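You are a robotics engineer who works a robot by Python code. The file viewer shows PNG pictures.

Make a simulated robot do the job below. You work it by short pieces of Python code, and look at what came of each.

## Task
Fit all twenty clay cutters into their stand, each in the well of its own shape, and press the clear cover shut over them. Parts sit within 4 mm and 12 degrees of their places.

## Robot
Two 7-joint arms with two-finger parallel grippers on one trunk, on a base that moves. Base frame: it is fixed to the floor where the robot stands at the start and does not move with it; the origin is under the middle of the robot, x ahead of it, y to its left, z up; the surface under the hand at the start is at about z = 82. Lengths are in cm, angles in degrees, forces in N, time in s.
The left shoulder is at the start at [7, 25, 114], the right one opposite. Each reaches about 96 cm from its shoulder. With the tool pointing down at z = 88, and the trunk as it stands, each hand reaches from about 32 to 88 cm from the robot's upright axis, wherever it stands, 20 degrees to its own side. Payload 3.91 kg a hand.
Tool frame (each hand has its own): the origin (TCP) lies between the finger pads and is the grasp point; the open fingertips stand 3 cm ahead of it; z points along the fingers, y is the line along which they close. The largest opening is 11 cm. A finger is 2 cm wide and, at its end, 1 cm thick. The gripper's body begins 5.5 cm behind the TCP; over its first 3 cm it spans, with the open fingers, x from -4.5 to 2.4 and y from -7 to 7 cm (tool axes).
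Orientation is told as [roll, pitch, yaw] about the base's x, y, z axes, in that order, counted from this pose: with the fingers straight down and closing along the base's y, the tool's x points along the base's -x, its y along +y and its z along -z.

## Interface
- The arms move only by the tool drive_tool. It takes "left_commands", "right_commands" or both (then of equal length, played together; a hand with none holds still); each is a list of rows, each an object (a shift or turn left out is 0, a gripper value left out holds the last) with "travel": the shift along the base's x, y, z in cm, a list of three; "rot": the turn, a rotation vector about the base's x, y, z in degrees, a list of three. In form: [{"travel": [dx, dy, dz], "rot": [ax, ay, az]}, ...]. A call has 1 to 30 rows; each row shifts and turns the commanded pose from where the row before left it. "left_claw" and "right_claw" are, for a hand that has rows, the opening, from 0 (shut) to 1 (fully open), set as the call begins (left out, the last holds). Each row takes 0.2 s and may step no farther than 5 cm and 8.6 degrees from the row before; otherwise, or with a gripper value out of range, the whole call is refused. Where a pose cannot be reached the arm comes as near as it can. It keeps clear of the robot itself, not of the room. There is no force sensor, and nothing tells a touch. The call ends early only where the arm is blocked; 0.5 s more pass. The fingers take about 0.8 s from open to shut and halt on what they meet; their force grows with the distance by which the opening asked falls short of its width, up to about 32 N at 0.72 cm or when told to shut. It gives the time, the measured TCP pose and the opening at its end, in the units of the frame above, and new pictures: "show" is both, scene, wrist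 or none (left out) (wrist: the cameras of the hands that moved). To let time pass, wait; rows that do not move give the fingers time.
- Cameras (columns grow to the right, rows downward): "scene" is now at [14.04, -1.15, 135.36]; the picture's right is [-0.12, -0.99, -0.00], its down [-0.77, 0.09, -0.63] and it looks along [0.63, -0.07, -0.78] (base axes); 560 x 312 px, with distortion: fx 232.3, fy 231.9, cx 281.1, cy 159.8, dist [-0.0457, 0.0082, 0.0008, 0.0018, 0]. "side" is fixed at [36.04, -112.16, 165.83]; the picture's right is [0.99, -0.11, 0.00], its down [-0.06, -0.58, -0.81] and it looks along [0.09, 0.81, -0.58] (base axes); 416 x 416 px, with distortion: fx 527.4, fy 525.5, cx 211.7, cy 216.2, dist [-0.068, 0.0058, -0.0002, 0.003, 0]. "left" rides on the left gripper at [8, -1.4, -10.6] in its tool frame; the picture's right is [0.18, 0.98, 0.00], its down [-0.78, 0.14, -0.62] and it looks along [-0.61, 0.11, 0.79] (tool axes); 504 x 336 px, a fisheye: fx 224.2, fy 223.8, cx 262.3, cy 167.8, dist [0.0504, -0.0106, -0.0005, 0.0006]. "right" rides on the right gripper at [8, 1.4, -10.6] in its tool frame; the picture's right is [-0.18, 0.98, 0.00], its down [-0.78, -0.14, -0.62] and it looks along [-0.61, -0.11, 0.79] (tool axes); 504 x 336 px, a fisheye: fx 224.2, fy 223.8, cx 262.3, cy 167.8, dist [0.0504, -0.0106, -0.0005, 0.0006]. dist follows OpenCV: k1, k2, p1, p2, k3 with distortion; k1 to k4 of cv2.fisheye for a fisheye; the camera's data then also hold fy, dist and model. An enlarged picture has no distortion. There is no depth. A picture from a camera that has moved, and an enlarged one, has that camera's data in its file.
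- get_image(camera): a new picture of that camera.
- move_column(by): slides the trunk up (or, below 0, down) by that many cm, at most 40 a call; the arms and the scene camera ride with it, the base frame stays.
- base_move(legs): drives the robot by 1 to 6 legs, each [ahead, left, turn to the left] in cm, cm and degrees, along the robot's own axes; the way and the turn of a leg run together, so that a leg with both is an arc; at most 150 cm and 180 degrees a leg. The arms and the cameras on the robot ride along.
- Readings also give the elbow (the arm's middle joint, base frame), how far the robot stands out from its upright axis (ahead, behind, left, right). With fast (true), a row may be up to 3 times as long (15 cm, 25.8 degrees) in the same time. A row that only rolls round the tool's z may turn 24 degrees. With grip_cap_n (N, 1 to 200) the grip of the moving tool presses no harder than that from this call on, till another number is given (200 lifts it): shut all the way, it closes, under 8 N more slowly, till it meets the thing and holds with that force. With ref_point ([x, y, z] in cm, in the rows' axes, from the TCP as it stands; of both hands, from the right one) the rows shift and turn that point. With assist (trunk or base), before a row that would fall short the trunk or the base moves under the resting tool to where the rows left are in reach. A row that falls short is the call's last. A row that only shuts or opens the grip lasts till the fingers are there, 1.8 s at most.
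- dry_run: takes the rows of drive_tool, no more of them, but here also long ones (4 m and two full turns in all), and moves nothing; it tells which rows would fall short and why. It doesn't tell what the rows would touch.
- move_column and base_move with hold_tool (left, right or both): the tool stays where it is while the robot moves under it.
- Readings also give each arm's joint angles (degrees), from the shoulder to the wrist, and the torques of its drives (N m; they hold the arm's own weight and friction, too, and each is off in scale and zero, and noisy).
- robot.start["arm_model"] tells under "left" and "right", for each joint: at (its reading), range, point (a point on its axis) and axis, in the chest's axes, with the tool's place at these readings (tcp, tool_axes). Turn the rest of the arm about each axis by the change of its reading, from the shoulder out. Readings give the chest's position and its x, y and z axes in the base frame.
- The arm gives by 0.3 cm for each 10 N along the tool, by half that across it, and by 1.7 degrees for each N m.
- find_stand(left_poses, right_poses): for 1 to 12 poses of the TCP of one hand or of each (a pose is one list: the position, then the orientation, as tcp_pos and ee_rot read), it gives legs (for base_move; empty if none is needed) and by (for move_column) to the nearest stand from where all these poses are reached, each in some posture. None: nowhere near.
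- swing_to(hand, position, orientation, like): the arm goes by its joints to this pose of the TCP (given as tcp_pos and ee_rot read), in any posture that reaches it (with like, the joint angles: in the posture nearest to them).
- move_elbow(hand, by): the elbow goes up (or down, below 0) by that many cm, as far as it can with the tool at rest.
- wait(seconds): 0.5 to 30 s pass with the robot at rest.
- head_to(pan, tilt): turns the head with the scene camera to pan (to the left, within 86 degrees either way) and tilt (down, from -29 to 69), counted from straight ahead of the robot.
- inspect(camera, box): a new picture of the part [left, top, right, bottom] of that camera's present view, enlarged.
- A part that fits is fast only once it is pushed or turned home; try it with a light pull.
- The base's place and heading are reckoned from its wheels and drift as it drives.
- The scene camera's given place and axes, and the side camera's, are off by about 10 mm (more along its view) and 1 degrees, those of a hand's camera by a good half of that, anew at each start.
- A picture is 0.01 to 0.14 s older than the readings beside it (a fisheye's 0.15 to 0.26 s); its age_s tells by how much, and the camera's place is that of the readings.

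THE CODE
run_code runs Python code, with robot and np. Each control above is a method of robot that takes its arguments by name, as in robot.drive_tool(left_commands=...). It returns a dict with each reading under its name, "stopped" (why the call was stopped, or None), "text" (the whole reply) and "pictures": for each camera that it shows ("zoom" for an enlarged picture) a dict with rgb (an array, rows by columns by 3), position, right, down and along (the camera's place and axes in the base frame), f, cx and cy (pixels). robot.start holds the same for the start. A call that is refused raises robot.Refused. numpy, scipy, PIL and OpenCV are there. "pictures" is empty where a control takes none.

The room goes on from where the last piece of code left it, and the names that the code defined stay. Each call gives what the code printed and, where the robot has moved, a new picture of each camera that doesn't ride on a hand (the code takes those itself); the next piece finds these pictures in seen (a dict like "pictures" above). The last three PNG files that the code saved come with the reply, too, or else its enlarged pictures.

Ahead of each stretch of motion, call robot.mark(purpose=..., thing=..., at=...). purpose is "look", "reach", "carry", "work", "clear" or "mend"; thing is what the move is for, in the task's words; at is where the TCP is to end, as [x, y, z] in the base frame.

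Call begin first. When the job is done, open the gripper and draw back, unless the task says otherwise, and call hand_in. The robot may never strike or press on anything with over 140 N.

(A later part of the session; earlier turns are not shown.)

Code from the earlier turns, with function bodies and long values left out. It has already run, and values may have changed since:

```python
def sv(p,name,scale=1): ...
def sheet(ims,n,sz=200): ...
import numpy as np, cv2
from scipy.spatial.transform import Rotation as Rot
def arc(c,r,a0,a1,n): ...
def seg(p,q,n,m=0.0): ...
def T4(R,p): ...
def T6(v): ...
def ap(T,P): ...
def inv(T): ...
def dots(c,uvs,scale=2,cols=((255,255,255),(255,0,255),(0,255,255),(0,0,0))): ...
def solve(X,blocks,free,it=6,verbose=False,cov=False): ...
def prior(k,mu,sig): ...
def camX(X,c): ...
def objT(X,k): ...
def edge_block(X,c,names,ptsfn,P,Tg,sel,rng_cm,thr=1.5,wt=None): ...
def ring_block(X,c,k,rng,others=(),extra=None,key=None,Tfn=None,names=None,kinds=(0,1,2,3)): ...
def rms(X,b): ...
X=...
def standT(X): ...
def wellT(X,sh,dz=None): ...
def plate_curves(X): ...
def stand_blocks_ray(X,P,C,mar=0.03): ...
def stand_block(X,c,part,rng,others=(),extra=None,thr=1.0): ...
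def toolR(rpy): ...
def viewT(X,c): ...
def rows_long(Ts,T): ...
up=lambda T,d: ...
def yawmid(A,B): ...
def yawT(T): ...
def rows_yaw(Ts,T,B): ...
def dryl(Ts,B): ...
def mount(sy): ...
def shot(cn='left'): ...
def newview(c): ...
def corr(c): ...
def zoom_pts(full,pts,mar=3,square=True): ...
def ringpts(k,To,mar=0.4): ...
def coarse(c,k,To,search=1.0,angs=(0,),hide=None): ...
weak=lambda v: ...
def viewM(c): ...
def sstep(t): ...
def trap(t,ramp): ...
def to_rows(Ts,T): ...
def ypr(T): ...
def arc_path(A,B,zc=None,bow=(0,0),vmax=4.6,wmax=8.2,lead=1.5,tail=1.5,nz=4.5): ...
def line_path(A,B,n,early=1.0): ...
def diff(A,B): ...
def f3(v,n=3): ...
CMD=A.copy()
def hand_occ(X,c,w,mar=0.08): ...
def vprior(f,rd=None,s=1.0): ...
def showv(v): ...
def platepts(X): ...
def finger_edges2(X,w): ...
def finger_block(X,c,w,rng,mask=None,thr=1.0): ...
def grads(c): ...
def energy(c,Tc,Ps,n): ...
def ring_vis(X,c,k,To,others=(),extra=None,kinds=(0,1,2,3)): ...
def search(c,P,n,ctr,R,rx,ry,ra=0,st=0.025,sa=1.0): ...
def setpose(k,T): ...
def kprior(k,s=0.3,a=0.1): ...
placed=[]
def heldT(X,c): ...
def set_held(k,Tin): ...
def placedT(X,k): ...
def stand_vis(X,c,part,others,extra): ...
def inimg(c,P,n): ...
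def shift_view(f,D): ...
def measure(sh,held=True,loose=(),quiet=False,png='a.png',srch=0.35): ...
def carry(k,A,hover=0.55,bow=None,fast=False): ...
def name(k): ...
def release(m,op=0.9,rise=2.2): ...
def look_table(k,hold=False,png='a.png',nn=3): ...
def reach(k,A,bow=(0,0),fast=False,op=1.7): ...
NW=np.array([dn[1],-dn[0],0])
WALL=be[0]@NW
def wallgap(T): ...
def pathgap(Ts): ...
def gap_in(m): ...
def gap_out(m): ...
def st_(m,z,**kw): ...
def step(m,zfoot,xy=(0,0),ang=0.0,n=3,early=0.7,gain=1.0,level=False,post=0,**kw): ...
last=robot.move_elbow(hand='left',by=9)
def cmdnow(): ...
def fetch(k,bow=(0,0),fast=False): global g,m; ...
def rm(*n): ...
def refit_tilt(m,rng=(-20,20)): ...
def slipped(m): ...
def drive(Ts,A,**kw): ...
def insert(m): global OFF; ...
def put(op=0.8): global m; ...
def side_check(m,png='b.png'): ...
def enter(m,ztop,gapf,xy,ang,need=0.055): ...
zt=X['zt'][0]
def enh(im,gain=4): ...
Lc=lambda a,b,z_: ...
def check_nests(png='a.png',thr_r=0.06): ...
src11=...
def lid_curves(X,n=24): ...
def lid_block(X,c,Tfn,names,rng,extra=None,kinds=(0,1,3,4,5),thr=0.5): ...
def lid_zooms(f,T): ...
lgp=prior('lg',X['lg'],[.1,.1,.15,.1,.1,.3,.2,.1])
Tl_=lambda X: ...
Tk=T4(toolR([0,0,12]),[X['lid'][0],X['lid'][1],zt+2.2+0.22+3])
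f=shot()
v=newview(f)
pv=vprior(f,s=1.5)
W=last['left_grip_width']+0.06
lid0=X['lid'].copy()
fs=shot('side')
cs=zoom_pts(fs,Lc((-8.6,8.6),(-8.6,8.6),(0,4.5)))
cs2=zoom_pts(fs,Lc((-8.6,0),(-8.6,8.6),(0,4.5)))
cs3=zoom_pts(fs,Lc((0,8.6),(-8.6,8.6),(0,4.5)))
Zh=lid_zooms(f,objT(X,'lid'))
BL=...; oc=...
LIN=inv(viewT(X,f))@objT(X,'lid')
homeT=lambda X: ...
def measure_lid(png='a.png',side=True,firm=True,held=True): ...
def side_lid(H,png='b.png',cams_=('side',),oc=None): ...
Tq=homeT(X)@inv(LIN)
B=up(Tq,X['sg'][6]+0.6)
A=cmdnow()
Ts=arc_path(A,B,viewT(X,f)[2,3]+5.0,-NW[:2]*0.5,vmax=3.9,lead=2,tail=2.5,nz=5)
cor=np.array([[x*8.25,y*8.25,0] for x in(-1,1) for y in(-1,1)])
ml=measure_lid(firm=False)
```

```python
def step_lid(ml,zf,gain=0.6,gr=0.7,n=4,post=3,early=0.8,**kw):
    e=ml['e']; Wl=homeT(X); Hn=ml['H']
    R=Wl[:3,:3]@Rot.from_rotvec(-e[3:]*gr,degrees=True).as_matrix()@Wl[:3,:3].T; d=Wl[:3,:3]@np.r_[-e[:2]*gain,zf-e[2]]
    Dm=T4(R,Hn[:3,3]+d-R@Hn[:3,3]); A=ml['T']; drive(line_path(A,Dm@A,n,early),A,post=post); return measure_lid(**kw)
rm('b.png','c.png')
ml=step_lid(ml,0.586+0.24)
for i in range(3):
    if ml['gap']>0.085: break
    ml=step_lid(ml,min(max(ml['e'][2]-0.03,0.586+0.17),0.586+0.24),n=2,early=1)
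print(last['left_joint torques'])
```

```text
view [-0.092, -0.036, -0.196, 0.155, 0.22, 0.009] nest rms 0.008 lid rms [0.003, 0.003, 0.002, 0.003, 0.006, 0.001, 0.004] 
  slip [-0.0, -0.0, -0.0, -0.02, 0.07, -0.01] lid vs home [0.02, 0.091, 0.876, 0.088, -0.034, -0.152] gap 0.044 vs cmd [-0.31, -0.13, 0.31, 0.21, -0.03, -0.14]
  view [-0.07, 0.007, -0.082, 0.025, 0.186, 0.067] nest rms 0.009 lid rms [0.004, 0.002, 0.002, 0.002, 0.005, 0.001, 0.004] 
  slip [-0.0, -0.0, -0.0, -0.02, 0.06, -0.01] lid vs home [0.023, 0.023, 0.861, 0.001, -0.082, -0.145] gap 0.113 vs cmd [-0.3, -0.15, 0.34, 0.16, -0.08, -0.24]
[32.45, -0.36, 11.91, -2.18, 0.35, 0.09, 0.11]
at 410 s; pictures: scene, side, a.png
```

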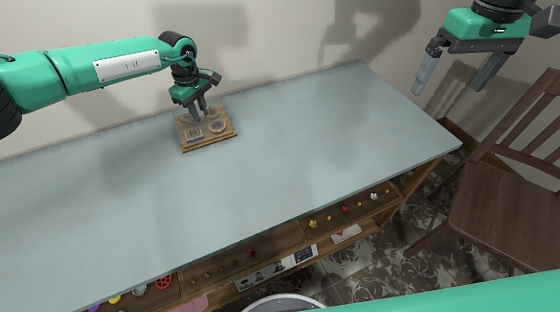

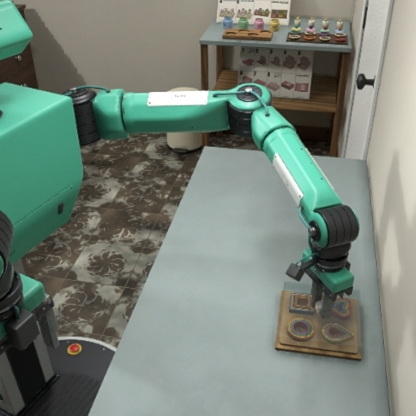

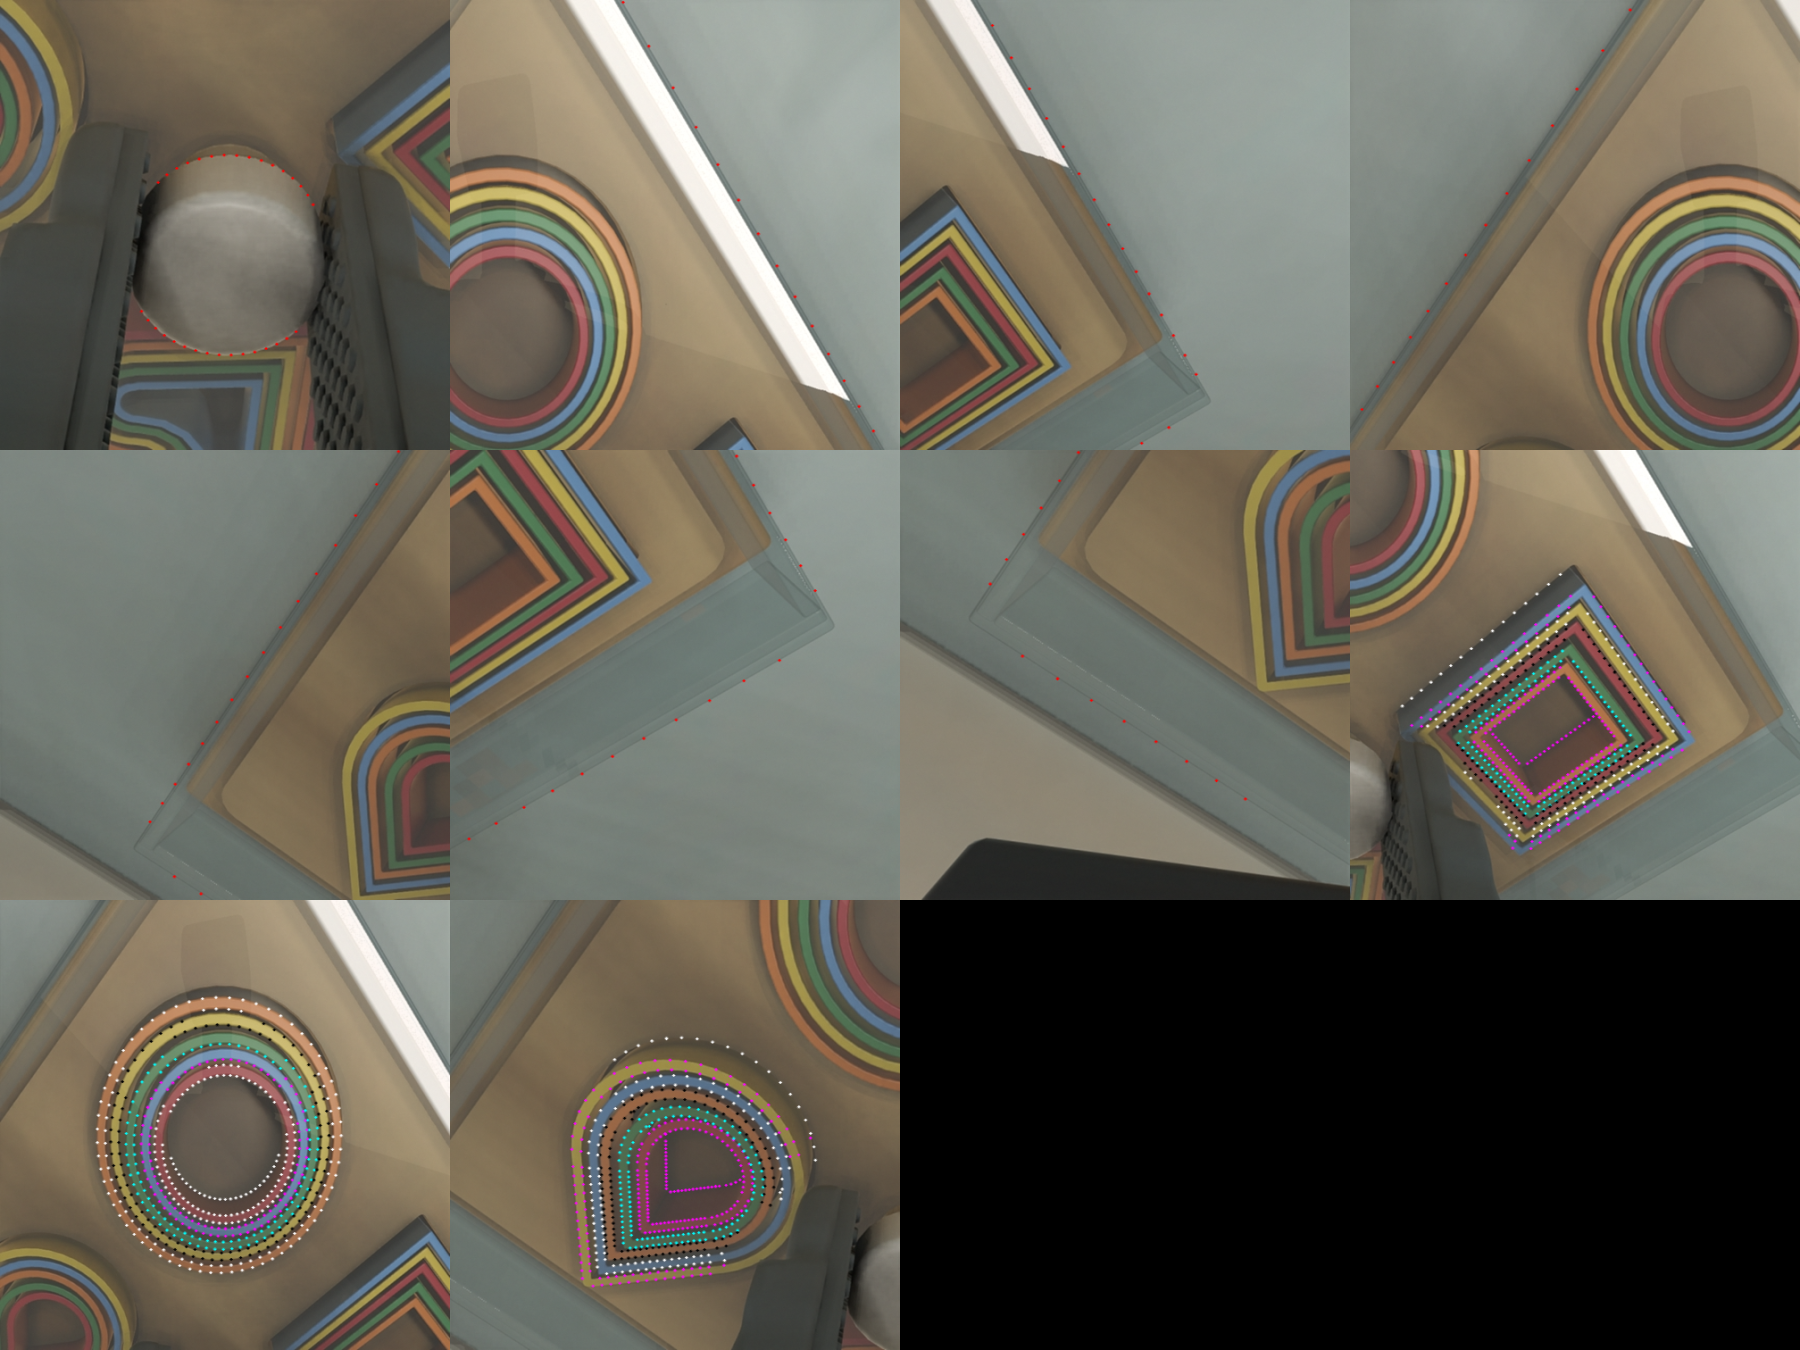

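```python
ml=step_lid(ml,0.25,gain=0.4,gr=0.4,n=3,post=2,early=0.5,firm=False); print(last['left_joint torques'])
```

```text
view [-0.025, -0.075, -0.025, 0.04, 0.161, 0.075] nest rms 0.009 lid rms [0.003, 0.001, 0.001, 0.004, 0.006, 0.001, 0.002] 
  slip [-0.0, -0.0, -0.0, -0.02, 0.07, -0.02] lid vs home [0.038, -0.015, 0.245, 0.08, -0.022, -0.146] gap 0.099 vs cmd [-0.29, -0.19, 0.34, 0.25, -0.09, -0.3]
[32.08, -0.35, 11.37, -3.0, 0.14, 0.13, 0.17]
at 411 s; pictures: scene, side, a.png
```

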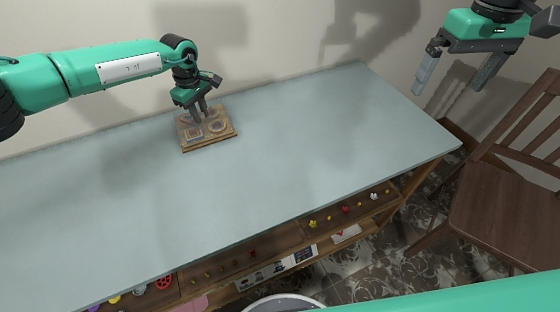

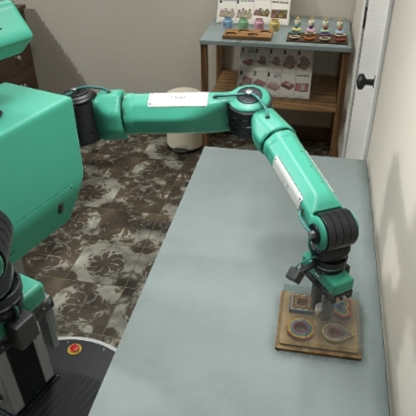

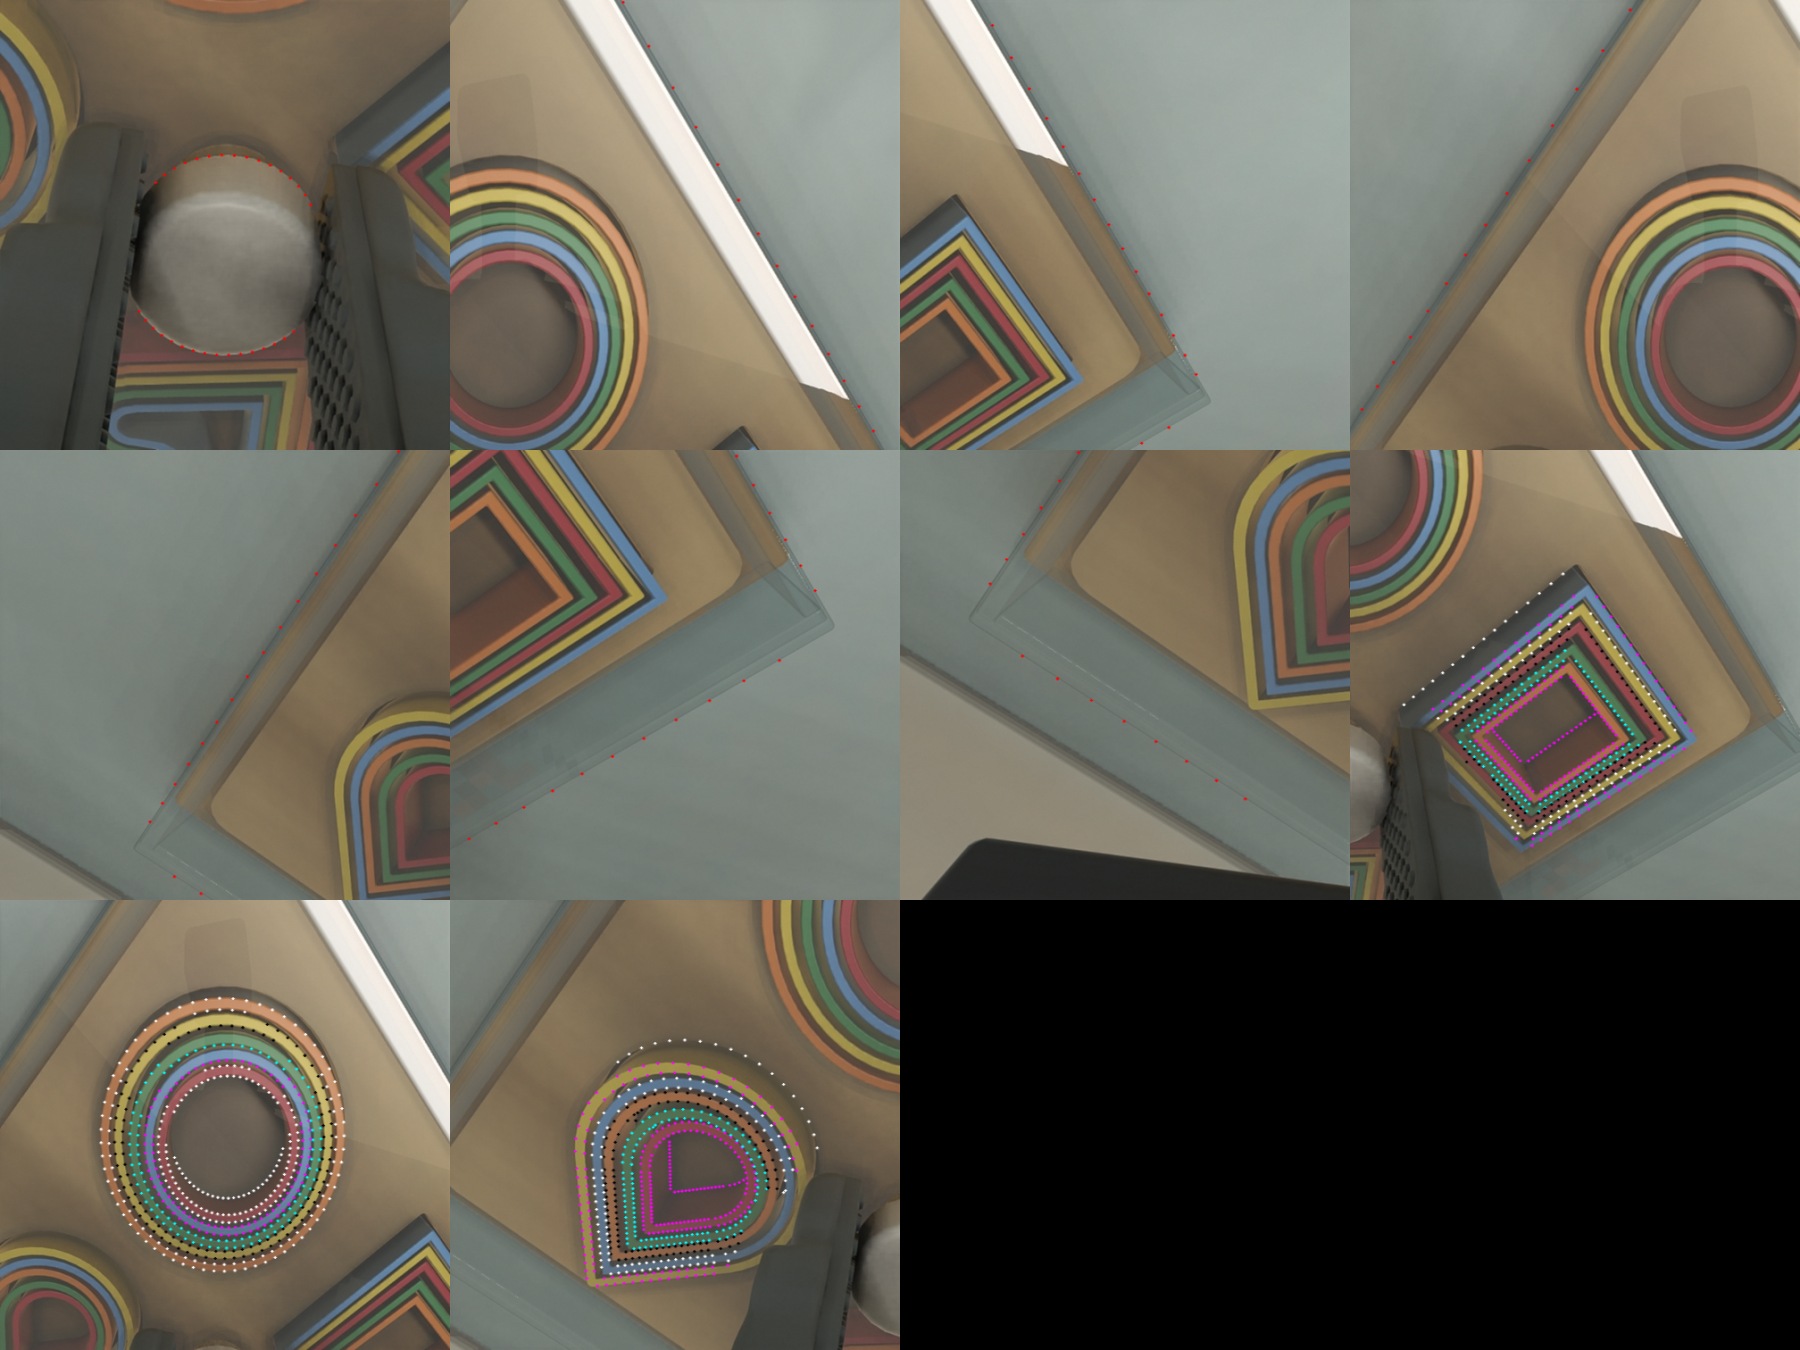

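```python
robot.mark(purpose='work',thing='clear cover',at=f3((homeT(X)@inv(LIN))[:3,3],1))
CMD_free=CMD.copy(); z_free=ml['e'][2]
ml=step_lid(ml,-0.75,gain=0.5,gr=0.5,n=6,post=3,early=0.3,firm=False); print(last['left_joint torques'],last['left_grip_width'],last['left_tcp_pos'])
```

```text
view [-0.011, -0.038, -0.087, 0.13, 0.125, -0.027] nest rms 0.008 lid rms [0.003, 0.002, 0.002, 0.002, 0.004, 0.001, 0.002] 
  slip [-0.01, -0.0, -0.0, -0.07, 0.19, -0.06] lid vs home [-0.001, -0.001, 0.01, -0.01, 0.095, -0.112] gap 0.138 vs cmd [-0.3, -0.18, 1.1, 0.24, -0.11, -0.29]
[24.28, 0.28, 5.73, -2.01, 0.15, -0.55, 0.21] 2.48 [66.49, -37.1, 88.63]
at 413 s; pictures: scene, side, a.png
```

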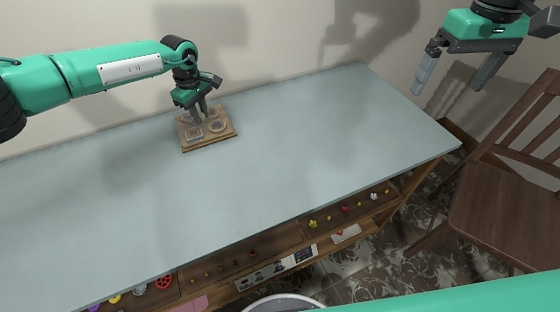

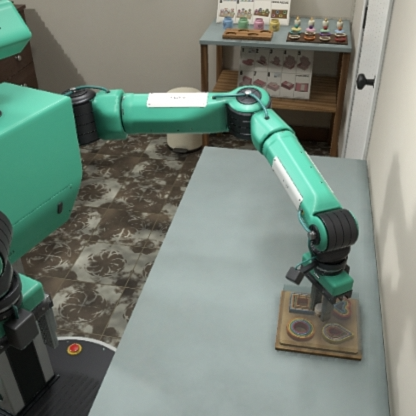

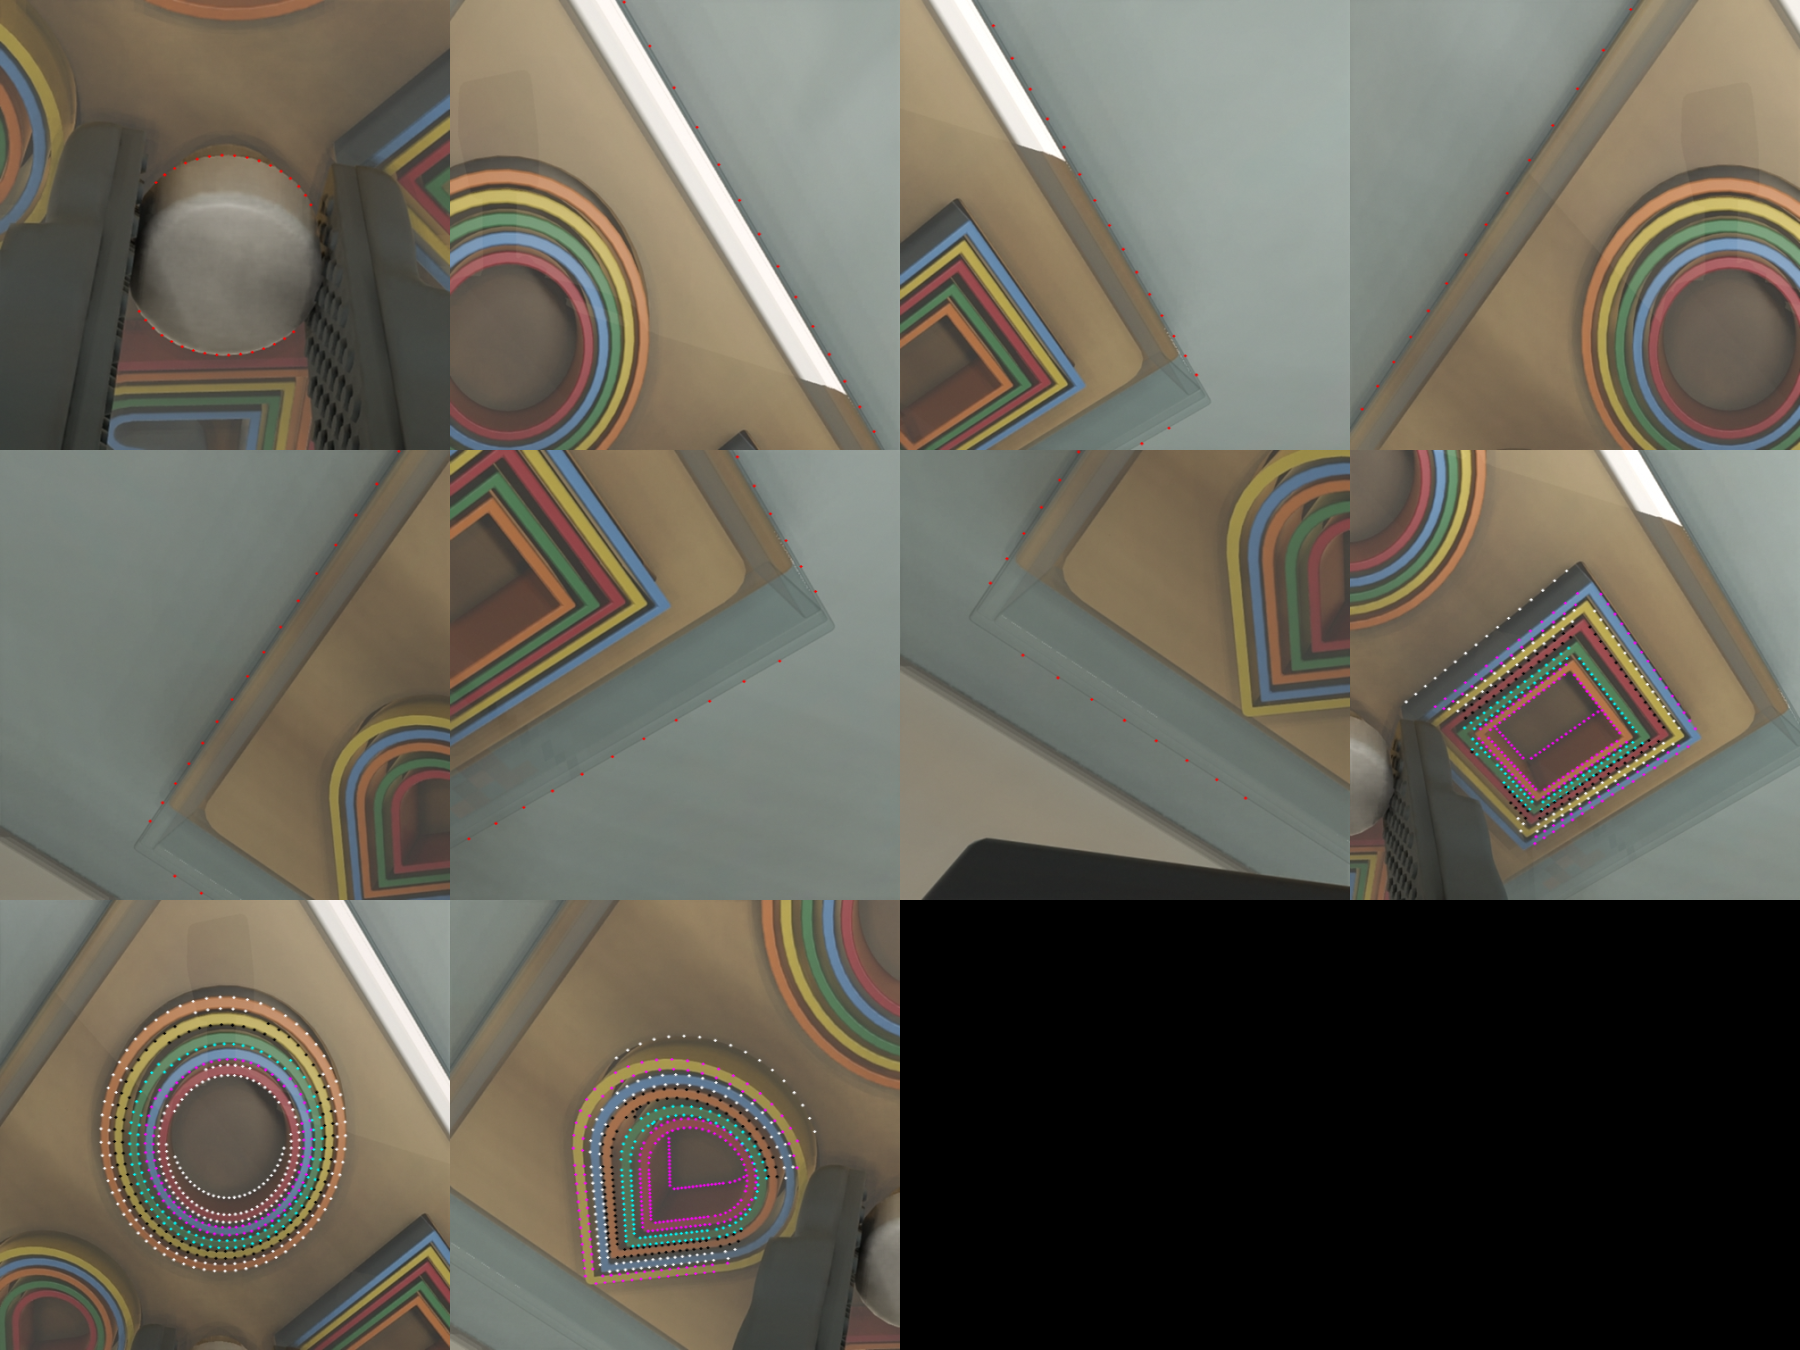

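```python
import inspect as _i
robot.mark(purpose='work',thing='clear cover',at=[66.5,-37.1,88.5])
A=ml['T']; drive(line_path(A,up(A,-0.7),3),A,post=2)
print(last['left_tcp_pos'],last['left_ee_rot'],last['left_grip_width'],last['left_joint torques'] if 'left_joint torques' in last else [k for k in last], last['stopped'])
ml=measure_lid(firm=False)
print('CMD',CMD[:3,3])
```

```text
[66.48, -37.1, 88.62] [-0.1, -0.3, 19.3] 2.48 [14.65, -1.15, -0.37, -1.21, 0.46, -0.82, 0.16] None
  view [-0.051, 0.094, -0.131, -0.003, 0.222, 0.029] nest rms 0.009 lid rms [0.002, 0.002, 0.002, 0.003, 0.002, 0.001, 0.001] 
  slip [-0.02, 0.01, 0.0, 0.05, 0.46, -0.19] lid vs home [-0.001, -0.005, 0.007, -0.041, 0.147, -0.125] gap 0.133 vs cmd [-0.31, -0.18, 1.79, 0.03, -0.27, -0.18]
CMD [ 66.82901551 -36.97046168  86.63160539]
at 414 s; pictures: scene, side, a.png
```

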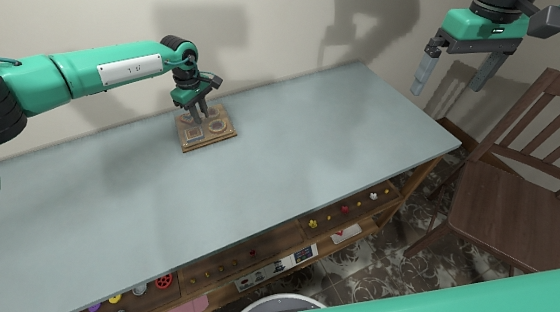

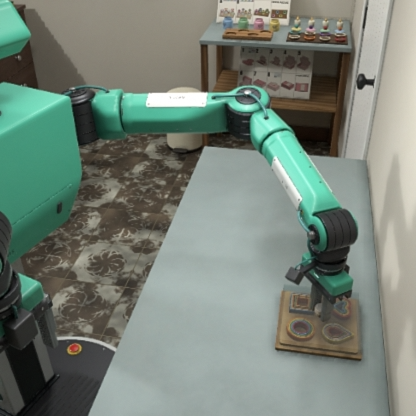

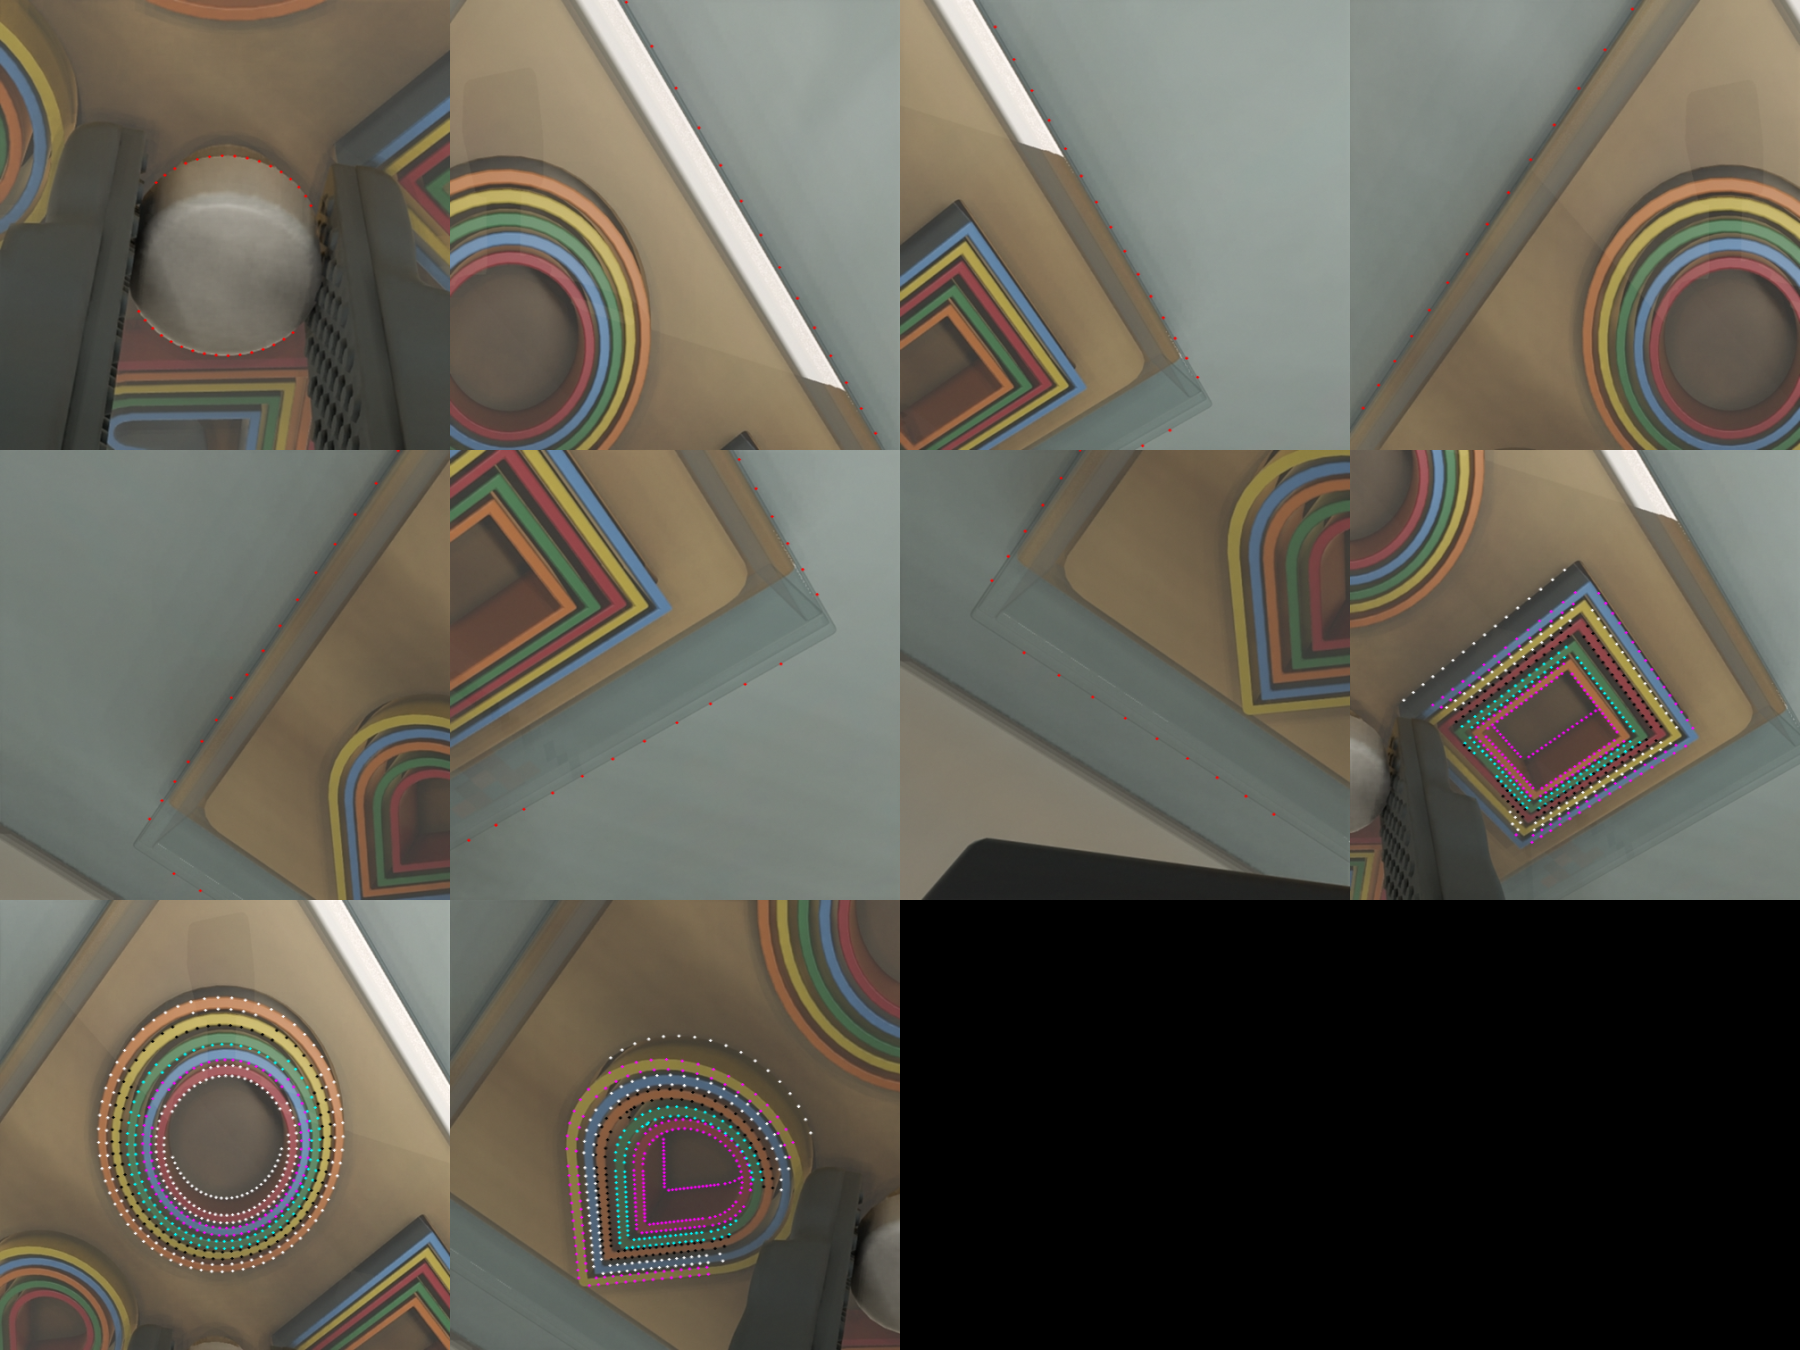

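```python
robot.mark(purpose='work',thing='clear cover',at=[66.5,-37.1,88.9])
dz=CMD_free[2,3]+0.12-CMD[2,3]; print(dz)
A=ml['T']; drive(line_path(A,up(A,dz),4),A,post=2)
print(last['left_tcp_pos'],last['left_ee_rot'],last['left_grip_width'],last['left_joint torques'], last['stopped'])
ml=measure_lid(firm=False)
print('CMD',CMD[:3,3])
```

```text
1.8149583970024565
[66.56, -37.12, 88.71] [0.1, -0.2, 19.4] 2.48 [35.04, 1.1, 13.71, -2.59, 0.28, 0.03, -0.05] None
  view [-0.076, -0.188, -0.275, -0.101, 0.151, -0.077] nest rms 0.009 lid rms [0.003, 0.002, 0.001, 0.003, 0.003, 0.001, 0.003] 
  slip [-0.01, 0.01, 0.0, 0.15, 0.22, -0.21] lid vs home [-0.001, -0.003, 0.007, -0.056, 0.118, -0.119] gap 0.136 vs cmd [-0.3, -0.17, -0.02, -0.01, -0.03, -0.15]
CMD [ 66.82901551 -36.97046168  88.44656379]
at 415 s; pictures: scene, side, a.png
```

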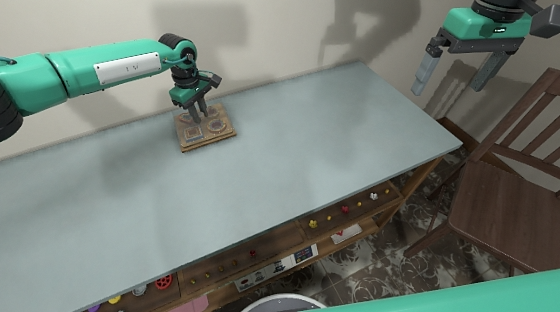

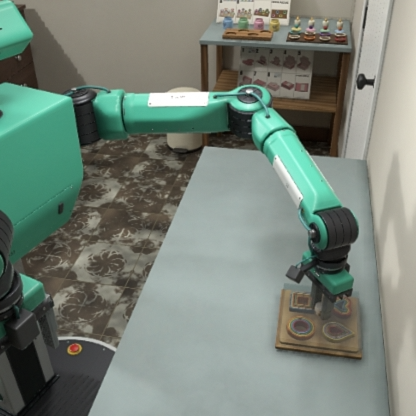

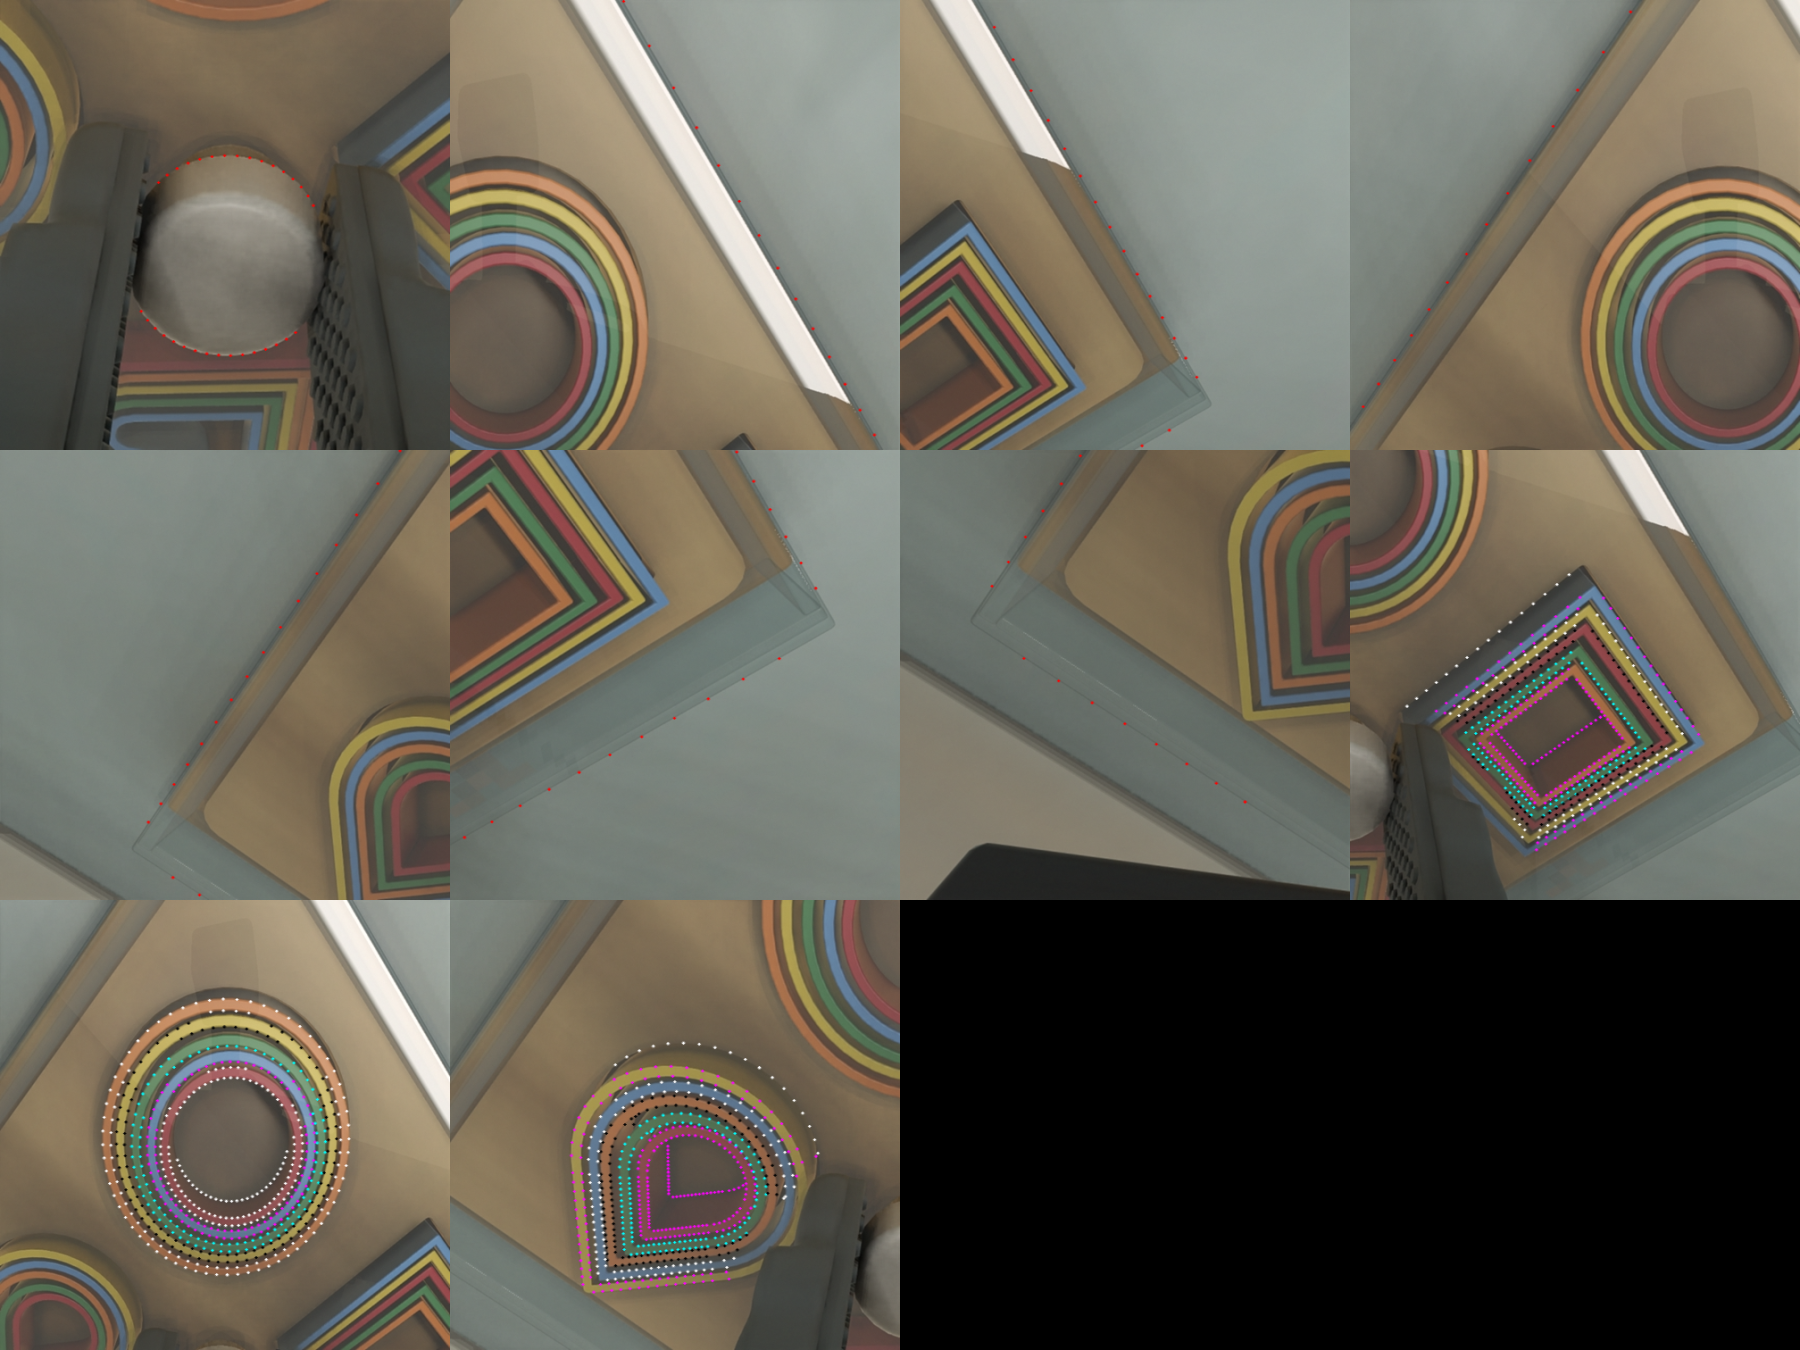

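```python
robot.mark(purpose='work',thing='clear cover',at=[66.5,-37.1,88.6])
A=ml['T']; drive(line_path(A,up(A,-0.38),2),A,post=1)
print(last['left_tcp_pos'],last['left_joint torques'])
A=ml['T'].copy()
nw=np.array(NW,float); nw=np.r_[nw[:2],0]; nw/=np.linalg.norm(nw)
print('wall normal',nw, nw@A[:3,3], WALL)
away=-nw if nw@A[:3,3]>0 else nw
Ts=[]
n=10
for i in range(1,n+1):
    u=i/n; s=u*u*(3-2*u)
    z=17*(1-(1-s)**1.6); h=14*max(0,(s-0.18)/0.82)**1.5
    T=A.copy(); T[:3,3]+=np.r_[0,0,z]+away*h; Ts.append(T)
print([f3(T[:3,3]-A[:3,3],1) for T in Ts])
robot.mark(purpose='clear',thing='clear cover',at=[float(v) for v in Ts[-1][:3,3]])
drive(Ts,A,claw=11,pre=2,post=0)
print(last['text'])
```

```text
[66.65, -36.95, 88.41] [33.32, -1.01, 11.84, -1.88, 0.29, 0.01, 0.12]
wall normal [ 0.95567742 -0.2944158   0.        ] 74.51630635636587 88.12336540230814
[[0.0, 0.0, 0.8], [0.0, 0.0, 2.7], [-0.1, 0.0, 5.5], [-1.3, 0.4, 8.5], [-3.3, 1.0, 11.4], [-5.8, 1.8, 13.8], [-8.5, 2.6, 15.5], [-10.9, 3.4, 16.5], [-12.7, 3.9, 16.9], [-13.4, 4.1, 17.0]]
clock: 419.3
left_tcp_pos: [53.16, -32.97, 105.46]
left_ee_rot: [0.0, -0.3, 19.3]
left_grip_width: 10.99
left_joint angles: [112.2, 34.2, -103.9, 98.6, -72.5, 86.4, -64.3]
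left_joint torques: [25.27, -1.37, 11.44, -3.79, 0.27, 0.03, 0.04]
left_elbow: [55.15, 4.34, 126.28]
right_tcp_pos: [15.44, -66.13, 112.51]
right_ee_rot: [0.1, 0.0, -34.6]
right_grip_width: 10.99
right_joint angles: [-16.9, 128.3, 26.9, 116.9, 125.3, -78.5, 38.0]
right_joint torques: [11.97, 12.29, 6.64, -5.0, 0.04, 0.07, 0.06]
right_elbow: [-21.19, -66.21, 137.8]
left joints allow a turn about the tool's z of: [110.0, -250.0]
trunk travel left (down, up): [-57.5, 36.5]
robot x, y, heading: [-2.74, -11.13, -34.6]
stands out: [64.8, 29.0, 53.6, 64.7]
chest position: [-2.81, -11.63, 114.01]
chest axes: [[0.8225, -0.5687, -0.0034], [0.5687, 0.8225, 0.0006], [0.0025, -0.0024, 1.0]]
head pan, tilt: [-6.6, 50.7]
at 419 s; pictures: scene, side
```

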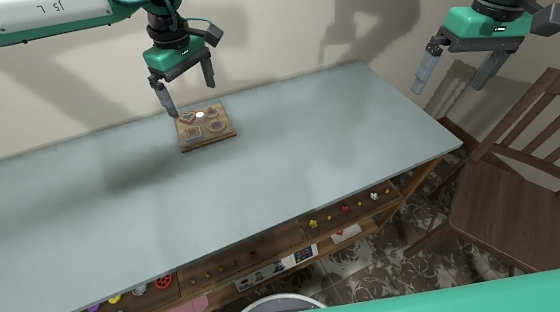

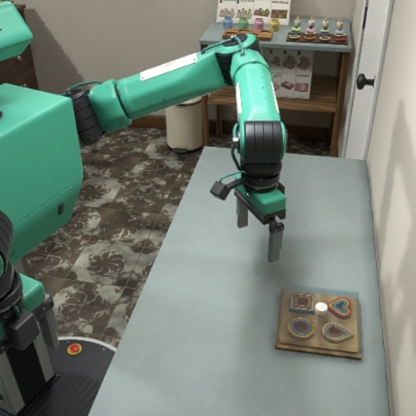

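```python
CC=side_lid(homeT(X),cams_=('side','scene'))
fs=shot('side'); c1=zoom_pts(fs,ap(homeT(X),np.array([[x,y,zz] for x in(-9.5,9.5) for y in(-9.5,9.5) for zz in(-1.5,4.4)],float)))
fs2=shot('scene'); c2=zoom_pts(fs2,ap(homeT(X),np.array([[x,y,zz] for x in(-9.5,9.5) for y in(-9.5,9.5) for zz in(-1.5,4.4)],float)))
from PIL import Image
def rgb(c):
    return c['rgb'] if isinstance(c,dict) else c.rgb
ims=[Image.fromarray(rgb(c)).resize((900,int(900*rgb(c).shape[0]/rgb(c).shape[1])),Image.LANCZOS) for c in(c1,c2)]
W=Image.new('RGB',(1800,max(i.size[1] for i in ims)))
for k,i in enumerate(ims): W.paste(i,(900*k,0))
W.save('c.png')
```

```text
side [-0.102, -0.228, 0.062, 0.008, 0.084, -0.031] 0.01
   scene [-0.181, -0.152, 0.089, -0.009, 0.04, -0.102] 0.018
   fixed cameras: lid vs home [0.023, 0.032, -0.019, 0.239, 0.015, -0.373] sd [0.005, 0.005, 0.005] [0.018, 0.011, 0.013, 0.03, 0.025, 0.016]
at 419 s; pictures: b.png, c.png
```

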